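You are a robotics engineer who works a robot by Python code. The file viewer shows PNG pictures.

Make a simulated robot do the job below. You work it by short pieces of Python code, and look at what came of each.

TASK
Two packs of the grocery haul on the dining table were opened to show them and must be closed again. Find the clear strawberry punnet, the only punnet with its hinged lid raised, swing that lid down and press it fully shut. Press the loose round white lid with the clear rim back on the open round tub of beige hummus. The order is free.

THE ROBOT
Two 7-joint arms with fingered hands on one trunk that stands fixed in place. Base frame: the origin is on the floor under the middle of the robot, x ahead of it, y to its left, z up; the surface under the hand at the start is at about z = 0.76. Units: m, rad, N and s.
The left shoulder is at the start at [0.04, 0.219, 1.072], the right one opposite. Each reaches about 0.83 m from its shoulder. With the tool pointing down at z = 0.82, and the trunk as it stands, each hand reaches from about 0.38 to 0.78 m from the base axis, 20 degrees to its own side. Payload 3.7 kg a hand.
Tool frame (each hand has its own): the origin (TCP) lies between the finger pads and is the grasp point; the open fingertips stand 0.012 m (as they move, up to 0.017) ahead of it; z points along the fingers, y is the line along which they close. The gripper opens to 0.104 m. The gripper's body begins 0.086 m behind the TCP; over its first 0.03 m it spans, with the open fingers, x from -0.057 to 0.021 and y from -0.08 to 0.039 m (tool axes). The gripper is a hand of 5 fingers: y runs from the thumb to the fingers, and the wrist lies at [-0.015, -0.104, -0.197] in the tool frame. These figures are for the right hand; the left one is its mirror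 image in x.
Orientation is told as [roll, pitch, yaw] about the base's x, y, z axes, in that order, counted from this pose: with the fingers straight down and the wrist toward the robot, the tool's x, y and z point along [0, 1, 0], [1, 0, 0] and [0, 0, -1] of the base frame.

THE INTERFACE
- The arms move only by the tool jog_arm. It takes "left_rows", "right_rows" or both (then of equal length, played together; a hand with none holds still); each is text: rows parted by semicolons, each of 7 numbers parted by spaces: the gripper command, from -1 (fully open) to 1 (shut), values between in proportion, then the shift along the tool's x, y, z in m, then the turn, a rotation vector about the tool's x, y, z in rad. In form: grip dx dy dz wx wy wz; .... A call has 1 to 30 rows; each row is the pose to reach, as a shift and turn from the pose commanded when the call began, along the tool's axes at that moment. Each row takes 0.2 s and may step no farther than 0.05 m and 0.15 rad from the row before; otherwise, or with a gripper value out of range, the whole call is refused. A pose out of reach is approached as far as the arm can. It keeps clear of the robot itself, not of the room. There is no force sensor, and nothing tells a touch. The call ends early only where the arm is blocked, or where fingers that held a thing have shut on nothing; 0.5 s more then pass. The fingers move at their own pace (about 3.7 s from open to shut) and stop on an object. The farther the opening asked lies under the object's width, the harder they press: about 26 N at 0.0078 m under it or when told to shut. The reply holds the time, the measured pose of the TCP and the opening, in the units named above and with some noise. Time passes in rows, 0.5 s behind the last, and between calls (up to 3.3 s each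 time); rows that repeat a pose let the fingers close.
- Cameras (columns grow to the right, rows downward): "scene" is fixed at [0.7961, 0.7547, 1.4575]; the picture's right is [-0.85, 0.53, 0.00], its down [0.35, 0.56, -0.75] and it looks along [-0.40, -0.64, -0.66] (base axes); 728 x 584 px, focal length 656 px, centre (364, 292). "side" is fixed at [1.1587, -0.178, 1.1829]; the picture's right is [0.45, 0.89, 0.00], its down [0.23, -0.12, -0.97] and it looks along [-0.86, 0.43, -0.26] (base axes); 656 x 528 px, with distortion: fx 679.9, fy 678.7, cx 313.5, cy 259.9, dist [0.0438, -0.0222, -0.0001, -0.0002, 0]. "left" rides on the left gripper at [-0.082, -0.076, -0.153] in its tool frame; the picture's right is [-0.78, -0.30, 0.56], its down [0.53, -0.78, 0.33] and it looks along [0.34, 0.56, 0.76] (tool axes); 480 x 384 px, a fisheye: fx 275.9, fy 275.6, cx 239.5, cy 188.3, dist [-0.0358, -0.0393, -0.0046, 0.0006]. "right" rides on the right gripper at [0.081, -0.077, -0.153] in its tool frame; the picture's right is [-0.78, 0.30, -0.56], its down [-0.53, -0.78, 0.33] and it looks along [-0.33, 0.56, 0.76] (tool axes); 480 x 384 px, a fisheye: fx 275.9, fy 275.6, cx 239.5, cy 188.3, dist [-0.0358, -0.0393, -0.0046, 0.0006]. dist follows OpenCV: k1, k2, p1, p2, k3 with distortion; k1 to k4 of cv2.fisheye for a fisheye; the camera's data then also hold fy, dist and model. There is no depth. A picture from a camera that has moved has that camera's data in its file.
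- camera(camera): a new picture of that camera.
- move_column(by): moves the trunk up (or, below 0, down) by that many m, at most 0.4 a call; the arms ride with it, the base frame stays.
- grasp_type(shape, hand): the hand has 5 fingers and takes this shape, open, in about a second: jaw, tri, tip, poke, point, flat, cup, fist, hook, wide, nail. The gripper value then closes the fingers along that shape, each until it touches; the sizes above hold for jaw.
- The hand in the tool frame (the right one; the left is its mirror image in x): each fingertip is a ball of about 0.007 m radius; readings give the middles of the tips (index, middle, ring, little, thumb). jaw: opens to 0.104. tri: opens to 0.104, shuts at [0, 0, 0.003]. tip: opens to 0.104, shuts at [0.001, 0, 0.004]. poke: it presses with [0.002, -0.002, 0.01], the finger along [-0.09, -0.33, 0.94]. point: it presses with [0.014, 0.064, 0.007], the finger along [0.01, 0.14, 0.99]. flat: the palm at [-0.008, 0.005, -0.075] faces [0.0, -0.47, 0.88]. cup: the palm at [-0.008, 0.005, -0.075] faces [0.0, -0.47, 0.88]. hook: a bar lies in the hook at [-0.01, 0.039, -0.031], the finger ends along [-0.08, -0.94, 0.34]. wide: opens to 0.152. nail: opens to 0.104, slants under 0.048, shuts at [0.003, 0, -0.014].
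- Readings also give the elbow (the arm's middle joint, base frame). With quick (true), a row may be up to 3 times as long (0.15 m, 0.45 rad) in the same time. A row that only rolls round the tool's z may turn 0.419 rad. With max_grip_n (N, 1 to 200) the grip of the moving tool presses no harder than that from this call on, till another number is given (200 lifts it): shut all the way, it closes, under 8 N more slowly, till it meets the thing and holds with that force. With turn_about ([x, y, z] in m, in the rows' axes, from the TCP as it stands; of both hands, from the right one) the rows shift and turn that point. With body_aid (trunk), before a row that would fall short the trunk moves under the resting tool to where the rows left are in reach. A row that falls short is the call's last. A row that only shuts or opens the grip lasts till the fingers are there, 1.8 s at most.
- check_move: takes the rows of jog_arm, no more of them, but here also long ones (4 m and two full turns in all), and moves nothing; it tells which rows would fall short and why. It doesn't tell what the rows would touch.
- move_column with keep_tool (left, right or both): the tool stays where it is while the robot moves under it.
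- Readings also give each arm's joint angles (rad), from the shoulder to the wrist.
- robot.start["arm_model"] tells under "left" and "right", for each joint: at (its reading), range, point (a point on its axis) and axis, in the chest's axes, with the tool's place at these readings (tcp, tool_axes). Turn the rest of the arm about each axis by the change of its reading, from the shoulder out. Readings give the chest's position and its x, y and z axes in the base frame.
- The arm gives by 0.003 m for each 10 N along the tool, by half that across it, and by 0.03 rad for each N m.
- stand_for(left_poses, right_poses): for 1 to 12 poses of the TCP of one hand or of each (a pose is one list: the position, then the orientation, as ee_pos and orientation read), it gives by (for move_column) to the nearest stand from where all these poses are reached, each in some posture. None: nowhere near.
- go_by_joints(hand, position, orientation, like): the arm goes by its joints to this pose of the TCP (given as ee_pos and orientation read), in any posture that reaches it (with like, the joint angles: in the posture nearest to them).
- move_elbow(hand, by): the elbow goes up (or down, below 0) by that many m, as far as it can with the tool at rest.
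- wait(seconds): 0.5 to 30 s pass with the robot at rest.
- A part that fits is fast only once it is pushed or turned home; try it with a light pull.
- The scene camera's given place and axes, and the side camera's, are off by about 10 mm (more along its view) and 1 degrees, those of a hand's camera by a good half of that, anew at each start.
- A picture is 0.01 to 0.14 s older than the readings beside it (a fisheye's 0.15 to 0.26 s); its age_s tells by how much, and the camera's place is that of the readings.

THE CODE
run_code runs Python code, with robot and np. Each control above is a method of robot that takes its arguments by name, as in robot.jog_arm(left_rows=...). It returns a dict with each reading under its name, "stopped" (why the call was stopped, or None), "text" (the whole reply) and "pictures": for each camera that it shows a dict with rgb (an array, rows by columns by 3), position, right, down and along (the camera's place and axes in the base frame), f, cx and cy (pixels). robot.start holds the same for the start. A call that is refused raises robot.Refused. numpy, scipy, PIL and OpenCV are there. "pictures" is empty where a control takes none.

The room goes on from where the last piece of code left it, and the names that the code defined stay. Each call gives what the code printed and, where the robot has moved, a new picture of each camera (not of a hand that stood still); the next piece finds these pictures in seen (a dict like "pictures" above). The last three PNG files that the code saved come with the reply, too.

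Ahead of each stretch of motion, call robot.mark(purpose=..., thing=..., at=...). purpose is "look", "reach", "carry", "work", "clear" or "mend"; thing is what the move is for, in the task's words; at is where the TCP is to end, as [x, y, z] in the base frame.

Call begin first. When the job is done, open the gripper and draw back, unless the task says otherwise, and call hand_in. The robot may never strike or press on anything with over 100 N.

Request:
begin()

```text
The code runs in /workdir/runs/start0.
t: 0.0
left_ee_pos: [0.322, 0.3931, 1.0794]
left_orientation: [-0.001, -0.001, -0.001]
left_gripper_width: 0.1038
left_shape: jaw
left_fingertips: [[-0.0061, 0.0574, 0.0033], [0.0112, 0.0588, 0.0034], [0.0279, 0.0594, -0.0003], [0.0435, 0.0568, -0.0189], [0.0008, -0.0587, 0.0014]]
left_joint angles: [-0.152, 1.531, 1.028, 2.136, 1.672, -1.78, 0.543]
left_elbow: [0.051, 0.5387, 1.0766]
right_ee_pos: [0.5072, 0.0014, 1.1329]
right_orientation: [0.001, 0.001, -0.003]
right_gripper_width: 0.1036
right_shape: jaw
right_fingertips: [[0.0059, 0.0572, 0.0024], [-0.0107, 0.0584, 0.0047], [-0.0279, 0.059, -0.0007], [-0.0432, 0.0567, -0.02], [-0.0001, -0.0588, 0.0014]]
right_joint angles: [2.077, 0.236, -1.403, 1.414, -1.726, 1.681, -1.981]
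right_elbow: [0.313, -0.2734, 1.2244]
trunk travel left (down, up): [-0.309, 0.163]
chest position: [0.0014, 0.0024, 1.0709]
chest axes: [[1.0, -0.0002, -0.0009], [0.0002, 1.0, -0.0019], [0.0009, 0.0019, 1.0]]
at 0 s; pictures: scene, right, left, side
```

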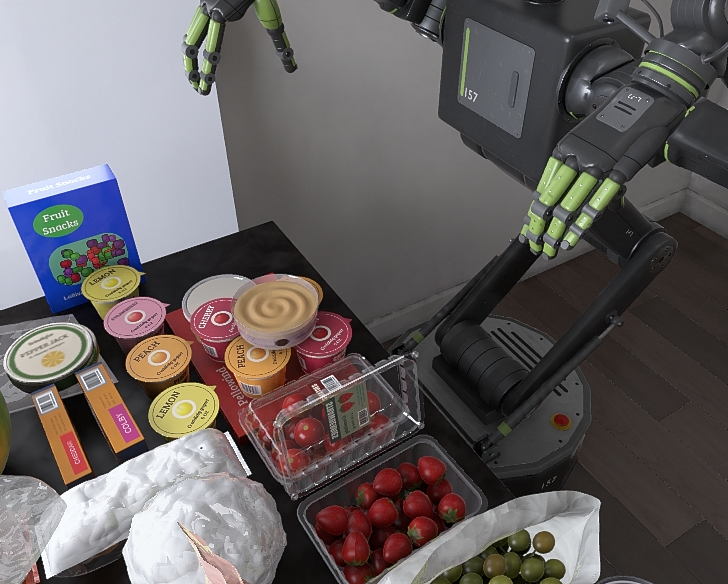

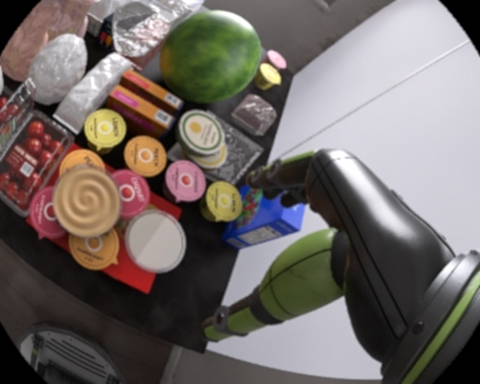

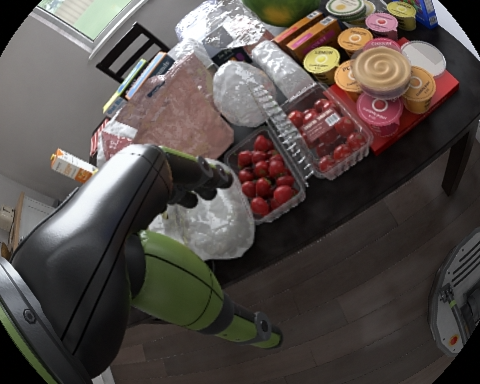

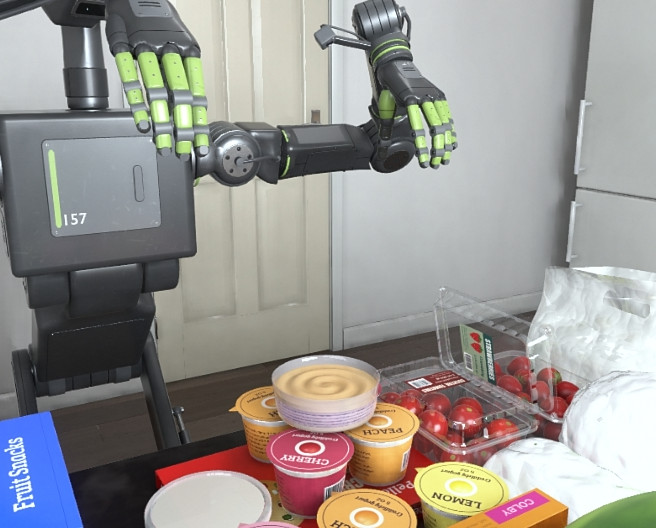

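```python
from PIL import Image
import cv2, pickle
S=robot.start
print(S.keys())
P=S['pictures']
for k,v in P.items():
    print(k,{a:(b if a!='rgb' else b.shape) for a,b in v.items()})
print(S['arm_model'])
def crop(pic,box,name,s=4):
    im=Image.fromarray(pic['rgb'] if isinstance(pic,dict) else pic).crop(box)
    im=im.resize((im.width*s,im.height*s),Image.BICUBIC); im.save(name)
crop(P['scene'],(220,330,520,584),'a.png',4)
crop(P['side'],(370,260,620,470),'b.png',5)
crop(P['left'],(200,60,400,240),'c.png',6)
```

```text
dict_keys(['stopped', 'text', 't', 'left_ee_pos', 'left_orientation', 'left_gripper_width', 'left_shape', 'left_fingertips', 'left_joint angles', 'left_elbow', 'right_ee_pos', 'right_orientation', 'right_gripper_width', 'right_shape', 'right_fingertips', 'right_joint angles', 'right_elbow', 'trunk travel left (down, up)', 'chest position', 'chest axes', 'pictures', 'arm_model'])
scene {'position': array([0.7961, 0.7547, 1.4575]), 'right': array([-0.8508,  0.5255,  0.    ]), 'down': array([ 0.3451,  0.5588, -0.7541]), 'along': array([-0.3963, -0.6416, -0.6568]), 'f': 655.5, 'cx': 364.0, 'cy': 292.0, 'age_s': 0.024, 'rgb': (584, 728, 3)}
right {'position': array([0.4317, 0.0817, 1.2856]), 'right': array([ 0.294 , -0.7772,  0.5564]), 'down': array([-0.7786, -0.5323, -0.3323]), 'along': array([ 0.5544, -0.3355, -0.7616]), 'f': 275.9, 'cx': 239.5, 'cy': 188.3, 'fy': 275.6, 'dist': array([-0.0358, -0.0393, -0.0046,  0.0006]), 'model': 'fisheye', 'age_s': 0.182, 'rgb': (384, 480, 3)}
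left {'position': array([0.2454, 0.3106, 1.2314]), 'right': array([-0.2973, -0.7769, -0.5552]), 'down': array([-0.7769,  0.5347, -0.3323]), 'along': array([ 0.5549,  0.3326, -0.7625]), 'f': 275.9, 'cx': 239.5, 'cy': 188.3, 'fy': 275.6, 'dist': array([-0.0358, -0.0393, -0.0046,  0.0006]), 'model': 'fisheye', 'age_s': 0.223, 'rgb': (384, 480, 3)}
side {'position': array([ 1.1587, -0.178 ,  1.1829]), 'right': array([0.448, 0.894, 0.   ]), 'down': array([ 0.2322, -0.1163, -0.9657]), 'along': array([-0.8634,  0.4327, -0.2597]), 'f': 679.9, 'cx': 313.5, 'cy': 259.9, 'fy': 678.7, 'dist': array([ 0.0438, -0.0222, -0.0001, -0.0002,  0.    ]), 'model': 'radial', 'age_s': 0.053, 'rgb': (528, 656, 3)}
{'left': {'at': [-0.15202, 1.53118, 1.02835, 2.13576, 1.67168, -1.77971, 0.54245], 'range': [[-1.15192, 2.96706], [-0.40143, 2.56563], [-2.56563, 2.56563], [0.03491, 2.51327], [-2.86234, 2.86234], [-2.00713, 2.00713], [-3.00197, 3.00197]], 'point': [[0.039, 0.1486, 0.0009], [0.039, 0.2171, 0.001], [0.0385, 0.3122, -0.0025], [0.0499, 0.5347, 0.0046], [0.1076, 0.5044, 0.0749], [0.2157, 0.4034, 0.2081], [0.2488, 0.4034, 0.1642]], 'axis': [[0.0, -1.0, -0.0019], [0.9886, 0.0003, -0.1506], [0.006, -0.9993, 0.0372], [0.7691, -0.0192, -0.6389], [-0.543, 0.5075, -0.669], [-0.4128, -0.8551, -0.3136], [-0.6027, -0.0017, 0.798]], 'slides': [False, False, False, False, False, False, False], 'tcp': [0.3203, 0.3888, 0.0109], 'tool_axes': [[0.001, 1.0, 0.0029], [1.0, -0.001, 0.0011], [0.0011, 0.0029, -1.0]]}, 'right': {'at': [2.07694, 0.23649, -1.40307, 1.41389, -1.72665, 1.68128, -1.98165], 'range': [[-1.15192, 2.96706], [-0.40143, 2.56563], [-2.56563, 2.56563], [0.03491, 2.51327], [-2.86234, 2.86234], [-2.00713, 2.00713], [-3.00197, 3.00197]], 'point': [[0.039, -0.1527, 0.0003], [0.039, -0.2212, 0.0002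], [0.1199, -0.2436, 0.0451], [0.311, -0.2766, 0.155], [0.3511, -0.199, 0.1945], [0.4012, -0.0179, 0.2603], [0.4344, -0.0178, 0.2164]], 'axis': [[0.0, -1.0, -0.0019], [0.4856, 0.0017, -0.8742], [0.8498, -0.2351, 0.4717], [-0.513, -0.164, 0.8426], [0.2521, 0.9095, 0.3305], [-0.731, 0.4027, -0.5509], [0.6025, 0.0018, -0.7981]], 'slides': [False, False, False, False, False, False, False], 'tcp': [0.5059, -0.0024, 0.0632], 'tool_axes': [[0.0018, 1.0, 0.0035], [1.0, -0.0018, 0.0008], [0.0009, 0.0035, -1.0]]}}
at 0 s; pictures: a.png, b.png, c.png
```

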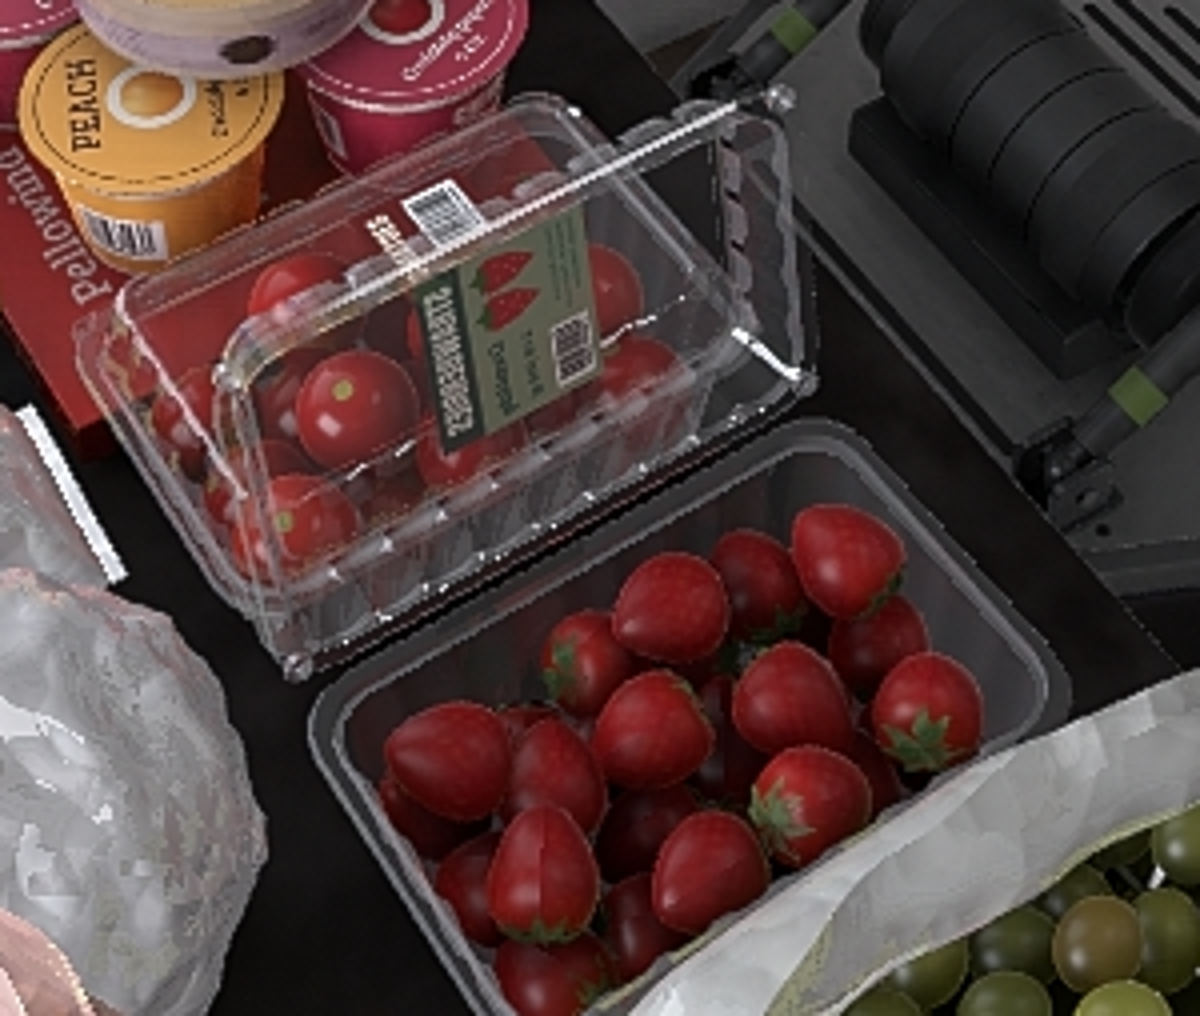

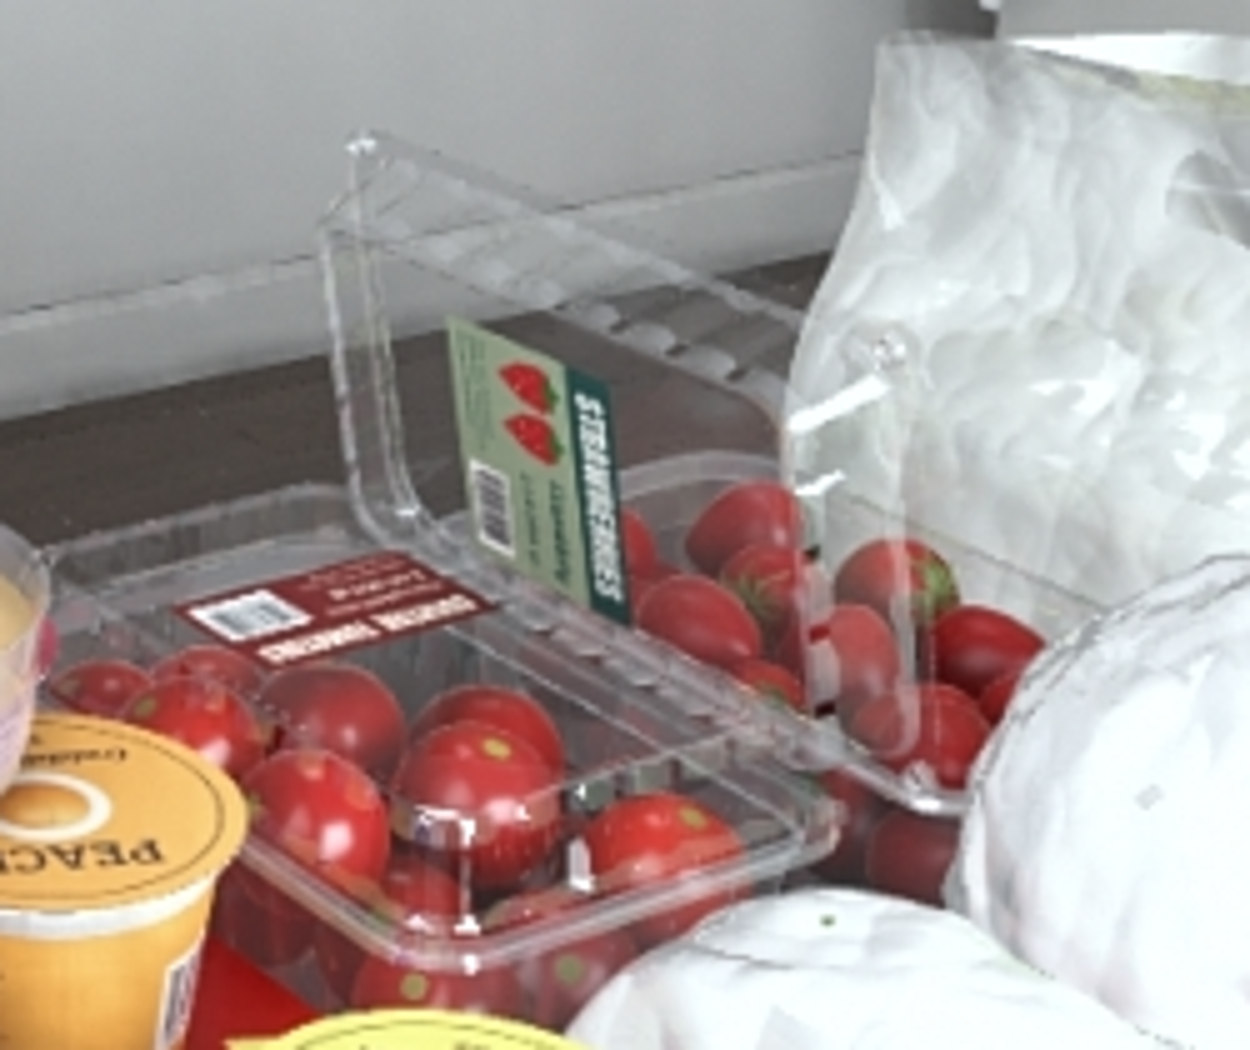

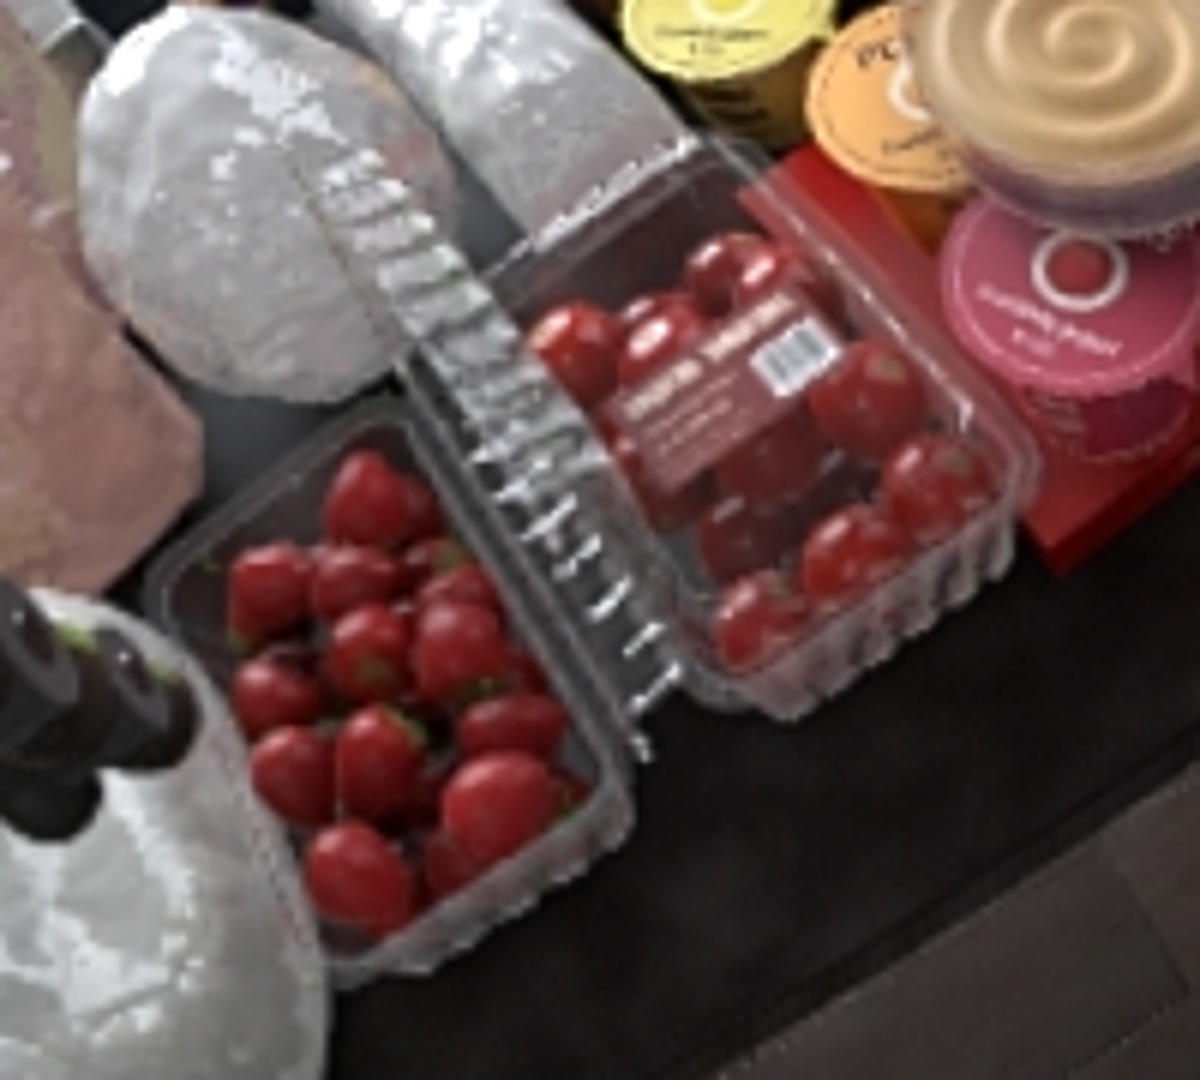

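```python
crop(P['scene'],(160,255,370,420),'a.png',6)
crop(P['side'],(130,340,440,528),'b.png',4)
crop(P['right'],(10,130,220,310),'c.png',6)
```

```text
at 0 s; pictures: a.png, b.png, c.png
```

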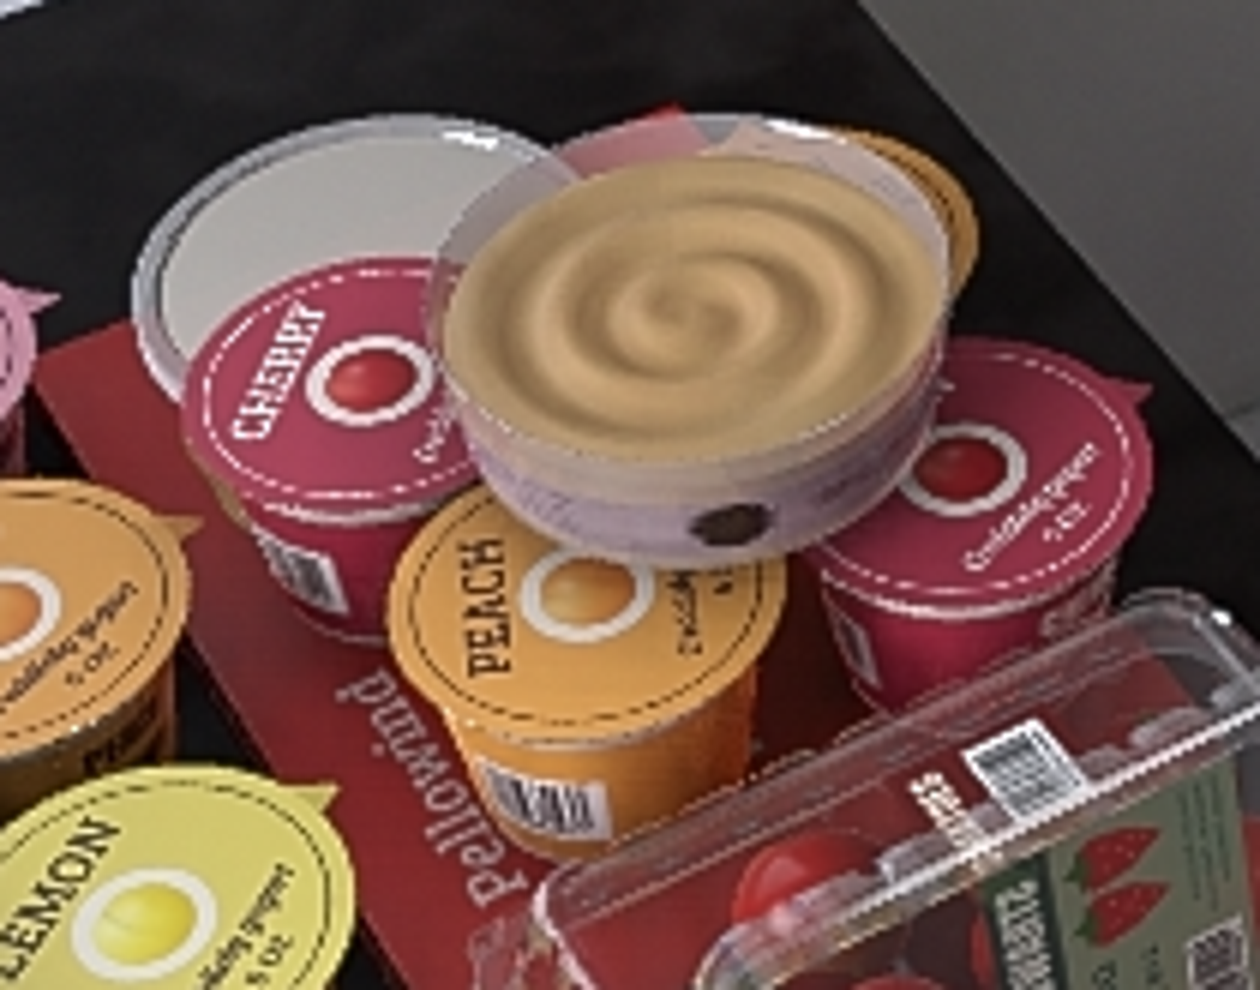

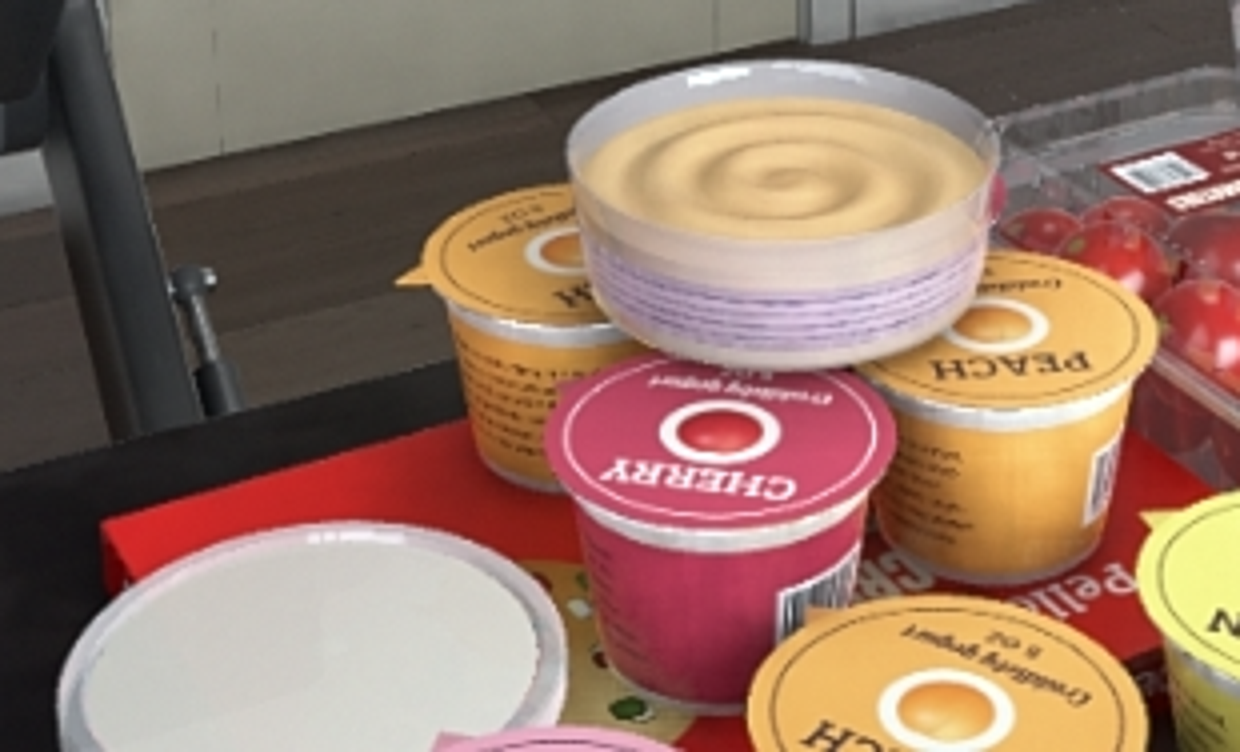

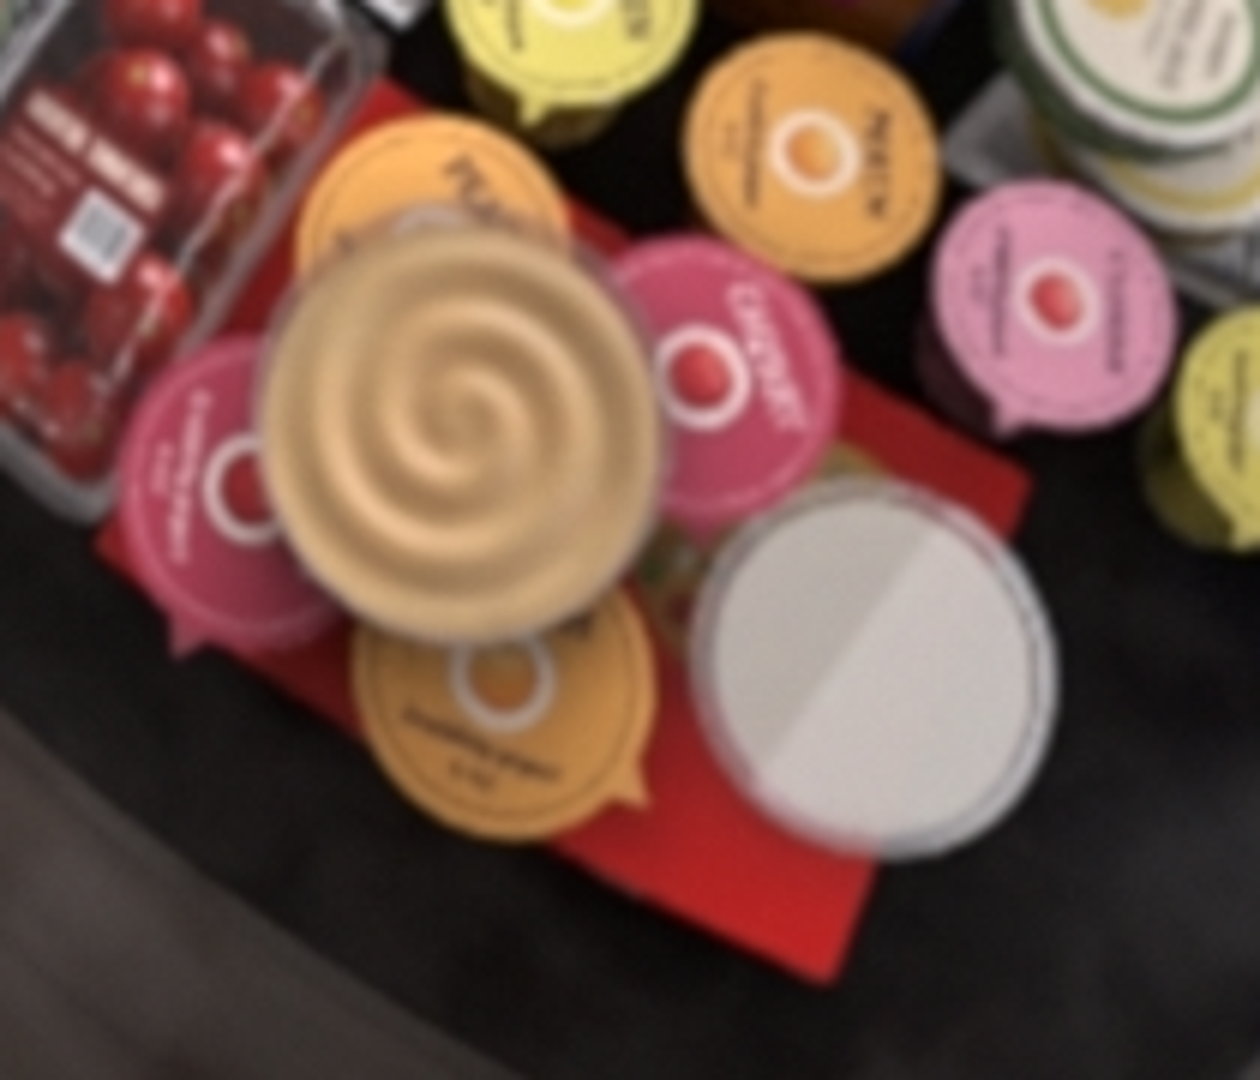

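```python
from scipy.spatial.transform import Rotation as Rot
from scipy.optimize import least_squares
def avgpic(cam,n=8):
    ims=[];p=None;pos=[];R=[]
    for i in range(n):
        r=robot.camera(camera=cam); p=r['pictures'][cam]; ims.append(p['rgb'].astype(float))
        pos.append(p['position']); R.append(np.array([p['right'],p['down'],p['along']]))
    q=dict(p); q['rgb']=np.mean(ims,0).round().astype(np.uint8)
    q['position']=np.mean(pos,0); Rm=np.mean(R,0); q['right'],q['down'],q['along']=Rm
    q['r']={k:v for k,v in r.items() if k!='pictures'}
    return q
r=robot.camera(camera='scene'); print(r['text'])
A0={c:avgpic(c) for c in ['scene','side','left','right']}
for c in A0: print(c,A0[c]['position'],A0[c]['along'],A0[c]['r'].get('t'))
def camR(p):
    R=np.array([p['right'],p['down'],p['along']]); u,s,vt=np.linalg.svd(R); return u@vt
def proj(p,X):
    X=np.atleast_2d(X); Y=(X-p['position'])@camR(p).T
    fx=p['f'];fy=p.get('fy',fx);m=p.get('model')
    if m=='fisheye':
        r=np.hypot(Y[:,0],Y[:,1]); th=np.arctan2(r,Y[:,2]);k=p['dist']
        td=th*(1+k[0]*th**2+k[1]*th**4+k[2]*th**6+k[3]*th**8)
        x=Y[:,0]/r*td;y=Y[:,1]/r*td
    else:
        x=Y[:,0]/Y[:,2];y=Y[:,1]/Y[:,2]
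        if m=='radial':
            k1,k2,p1,p2,k3=p['dist'];r2=x*x+y*y;d=1+k1*r2+k2*r2**2+k3*r2**3
            x,y=x*d+2*p1*x*y+p2*(r2+2*x*x),y*d+p1*(r2+2*y*y)+2*p2*x*y
    return np.c_[fx*x+p['cx'],fy*y+p['cy']]
def ray(p,uv):
    uv=np.atleast_2d(np.array(uv,float))
    fx=p['f'];fy=p.get('fy',fx);m=p.get('model')
    K=np.array([[fx,0,p['cx']],[0,fy,p['cy']],[0,0,1.]])
    if m=='fisheye':
        x=(uv[:,0]-p['cx'])/fx;y=(uv[:,1]-p['cy'])/fy;td=np.hypot(x,y);th=td.copy();k=p['dist']
        for i in range(50): th=td/(1+k[0]*th**2+k[1]*th**4+k[2]*th**6+k[3]*th**8)
        d=np.c_[x/td*np.sin(th),y/td*np.sin(th),np.cos(th)]
    else:
        n=cv2.undistortPoints(uv[:,None],K,np.array(p['dist']) if m else None)[:,0]; d=np.c_[n,np.ones(len(n))]
    d=d@camR(p); return d/np.linalg.norm(d,axis=1)[:,None]
def onz(p,uv,z):
    d=ray(p,uv); return p['position']+d*((z-p['position'][2])/d[:,2])[:,None]
def tri(obs):
    A=np.zeros((3,3));b=np.zeros(3)
    for p,uv in obs:
        d=ray(p,uv)[0];M=np.eye(3)-np.outer(d,d);A+=M;b+=M@p['position']
    X=np.linalg.solve(A,b)
    return X,[ (proj(p,X)[0]-uv).round(1) for p,uv in obs]
crop(A0['scene'],(0,230,360,520),'a.png',4)
crop(A0['left'],(290,0,480,170),'b.png',7)
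crop(A0['side'],(130,340,656,528),'c.png',3)
```

```text
taken
scene [0.7961 0.7547 1.4575] [-0.3963 -0.6416 -0.6568] None
side [ 1.1587 -0.178   1.1829] [-0.8634  0.4327 -0.2597] None
left [0.2454 0.3106 1.2314] [ 0.5549  0.3326 -0.7625] None
right [0.4317 0.0817 1.2856] [ 0.5544 -0.3355 -0.7616] None
at 0 s; pictures: a.png, b.png, c.png
```

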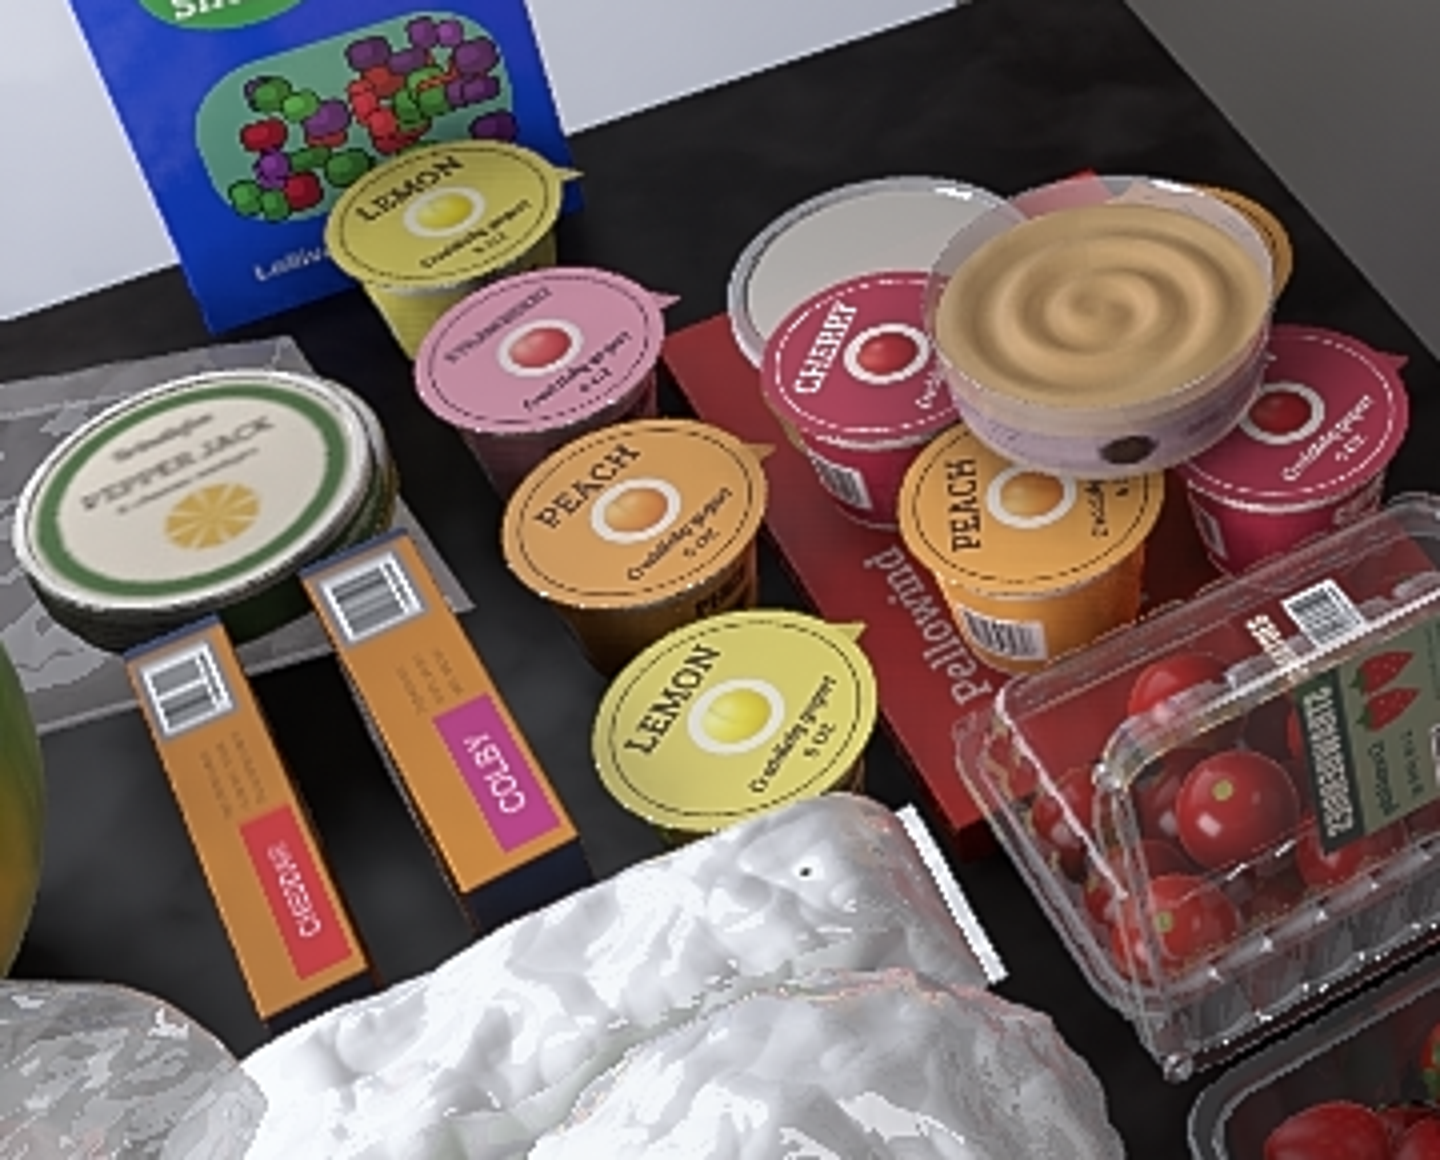

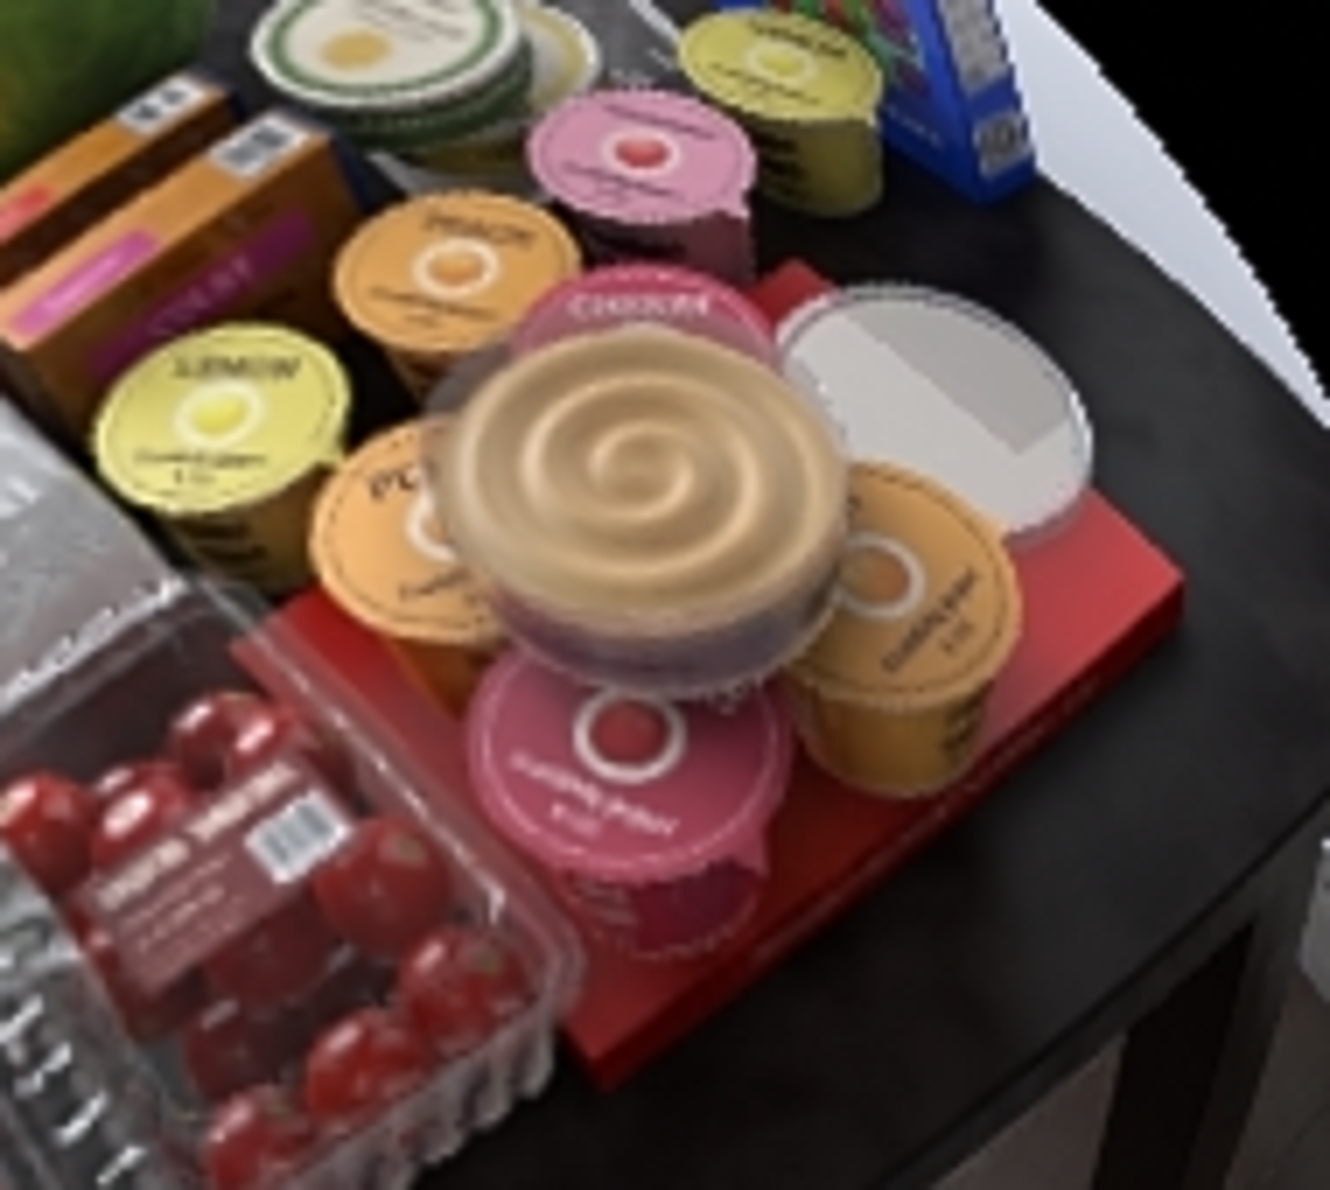

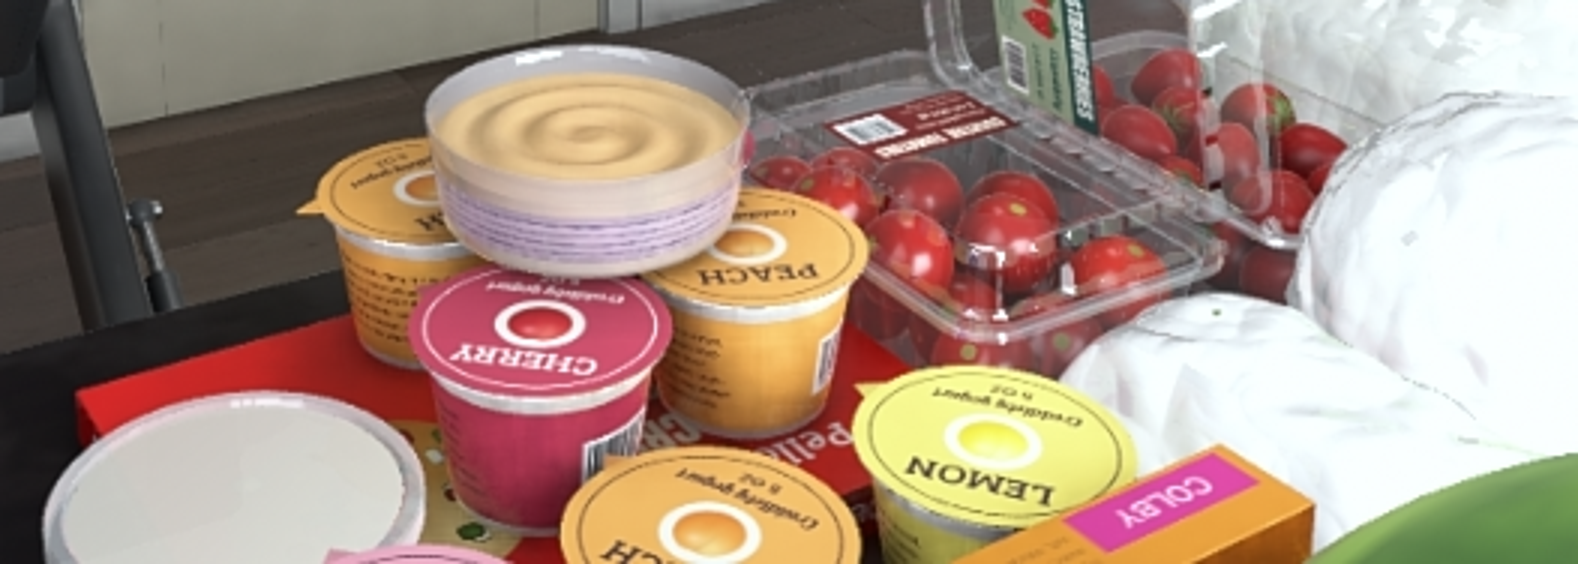

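```python
from PIL import ImageDraw
R0=np.array([[0,1,0],[1,0,0],[0,0,-1.]]).T
def Rtool(o): return Rot.from_euler('xyz',o).as_matrix()@R0
def tips(r,h): return np.array(r[h+'_ee_pos'])+np.array(r[h+'_fingertips'])@Rtool(r[h+'_orientation']).T
def show(p,box,name,s=4,pts=None,lines=None,grid=False):
    im=Image.fromarray(p['rgb']).crop(box); im=im.resize((im.width*s,im.height*s),Image.BICUBIC); d=ImageDraw.Draw(im)
    f=lambda X:(proj(p,X)+0.5-np.array(box[:2]))*s
    if pts is not None:
        for u,v in f(pts): d.ellipse([u-3,v-3,u+3,v+3],outline='red',fill='cyan')
    if lines is not None:
        for L,c in zip(lines,['cyan','lime','yellow','magenta','red','blue']*9): d.line([tuple(x) for x in f(L)],fill=c,width=1)
    im.save(name)
T=np.r_[tips(S,'left'),tips(S,'right')]
show(A0['scene'],(160,0,320,110),'a.png',8,T)
show(A0['scene'],(490,150,640,280),'b.png',8,T)
show(A0['side'],(100,60,480,190),'c.png',4,T)
```

```text
at 0 s; pictures: a.png, b.png, c.png
```

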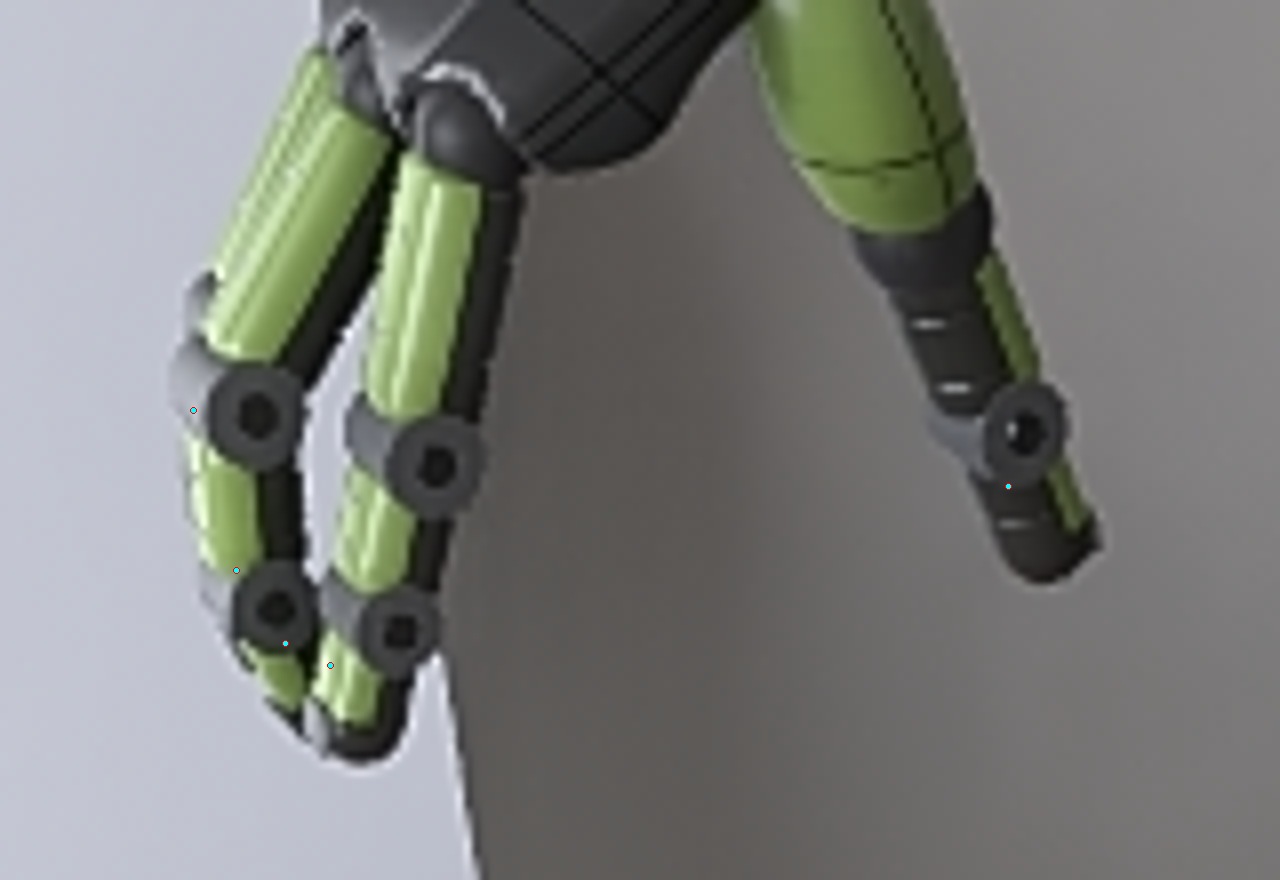

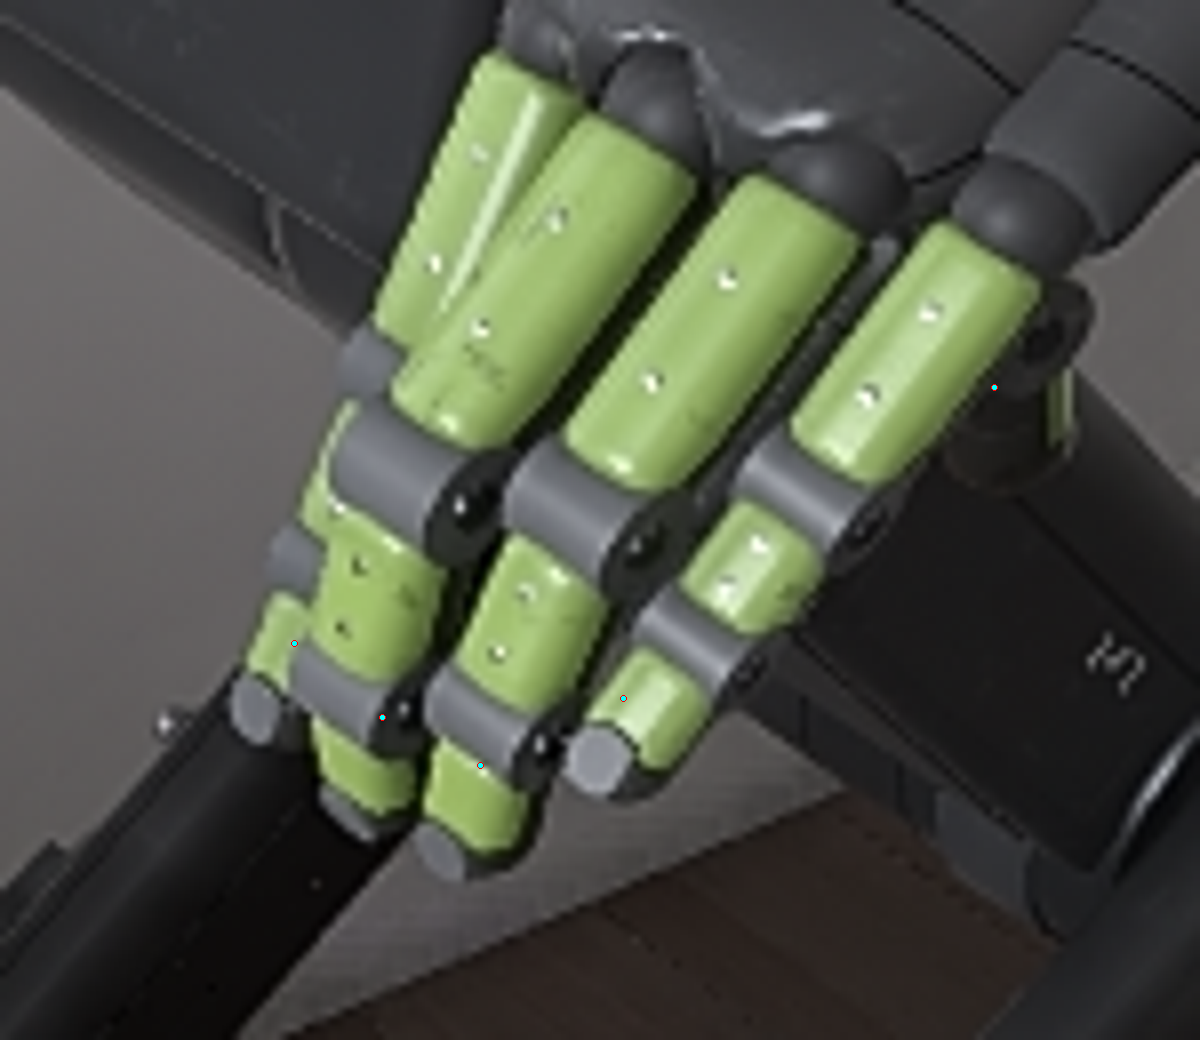

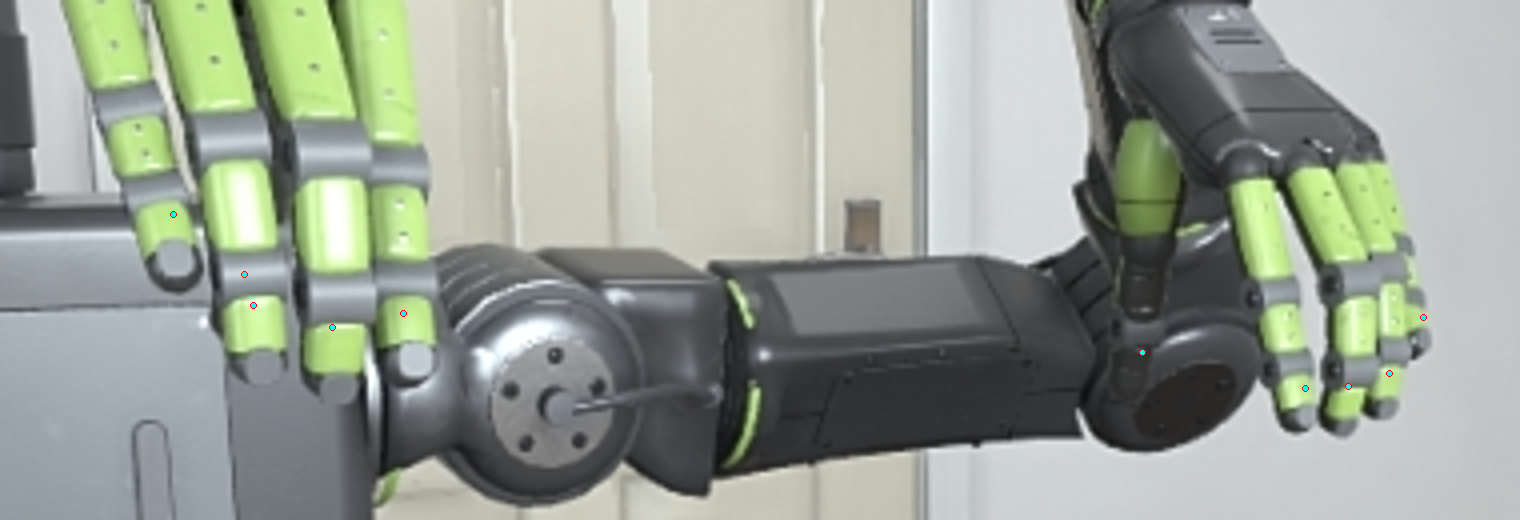

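```python
OBS=[]
def add(cam,org,s,**k):
    for n,uv in k.items(): OBS.append((cam,n,np.array(org)+np.array(uv)/s-0.5))
add('scene',(0,230),4,lemon1=(736,716),peach1=(636,508),straw=(540,347),lemon2=(443,210),cherry1=(888,353),peach2=(1031,496),cherry2=(1281,412),
 bFR=(664,337),bNR=(1090,170),bFL=(957,828),tl1=(866,625),tp1=(776,449),ts=(682,297),tc2=(1409,356),tbar=(1324,614),cbar=(372,590),clab=(499,772))
add('left',(290,0),7,lemon1=(218,412),peach1=(456,266),straw=(642,151),lemon2=(781,63),cherry2=(629,731),peach3=(877,578),bFR=(793,259),bNR=(1184,577),bNL=(597,1060),bFL=(232,650),tbar=(297,837),cbar=(260,143),clab=(85,284))
add('side',(130,340),3,lemon1=(992,440),peach1=(711,532),cherry1=(539,323),peach2=(744,243),bNR=(76,390),tl1=(855,386),tp3=(296,211),tp1=(607,456),ts=(328,550),tbar=(868,128),clab=(1162,502))
add('right',(10,130),6,peach1=(814,153),straw=(1055,300),cherry1=(700,376),peach3=(503,675),bFR=(1031,482),bNR=(829,987),bNL=(95,545),tp3=(648,807),tc2=(177,659),ts=(1000,439),tl1=(527,126),tbar=(100,234))
add('scene',(160,0),8,R0=(360,722),R4=(1043,541))
add('scene',(490,150),8,L0=(280,705),L1=(367,795),L2=(468,835),L3=(620,760),L4=(995,445))
add('side',(100,60),4,R0=(408,358),R1=(332,377),R2=(254,357),R3=(174,265),L0=(1297,412),L1=(1340,416),L2=(1381,399),L4=(1130,382))
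add('scene',(220,330),4,snapN=(781,97),snapF=(228,376),labA=(581,205),labB=(444,455))
add('side',(370,260),5,snapN=(362,147),snapF=(888,349),labA=(447,315),labB=(631,627))
KNOWN={f'L{i}':t for i,t in enumerate(tips(S,'left'))}; KNOWN.update({f'R{i}':t for i,t in enumerate(tips(S,'right'))})
show(A0['right'],(180,130,360,360),'a.png',5,tips(S,'right'))
show(A0['left'],(130,130,310,360),'b.png',5,tips(S,'left'))
crop(A0['right'],(60,50,320,260),'c.png',5)
```

```text
at 0 s; pictures: a.png, b.png, c.png
```

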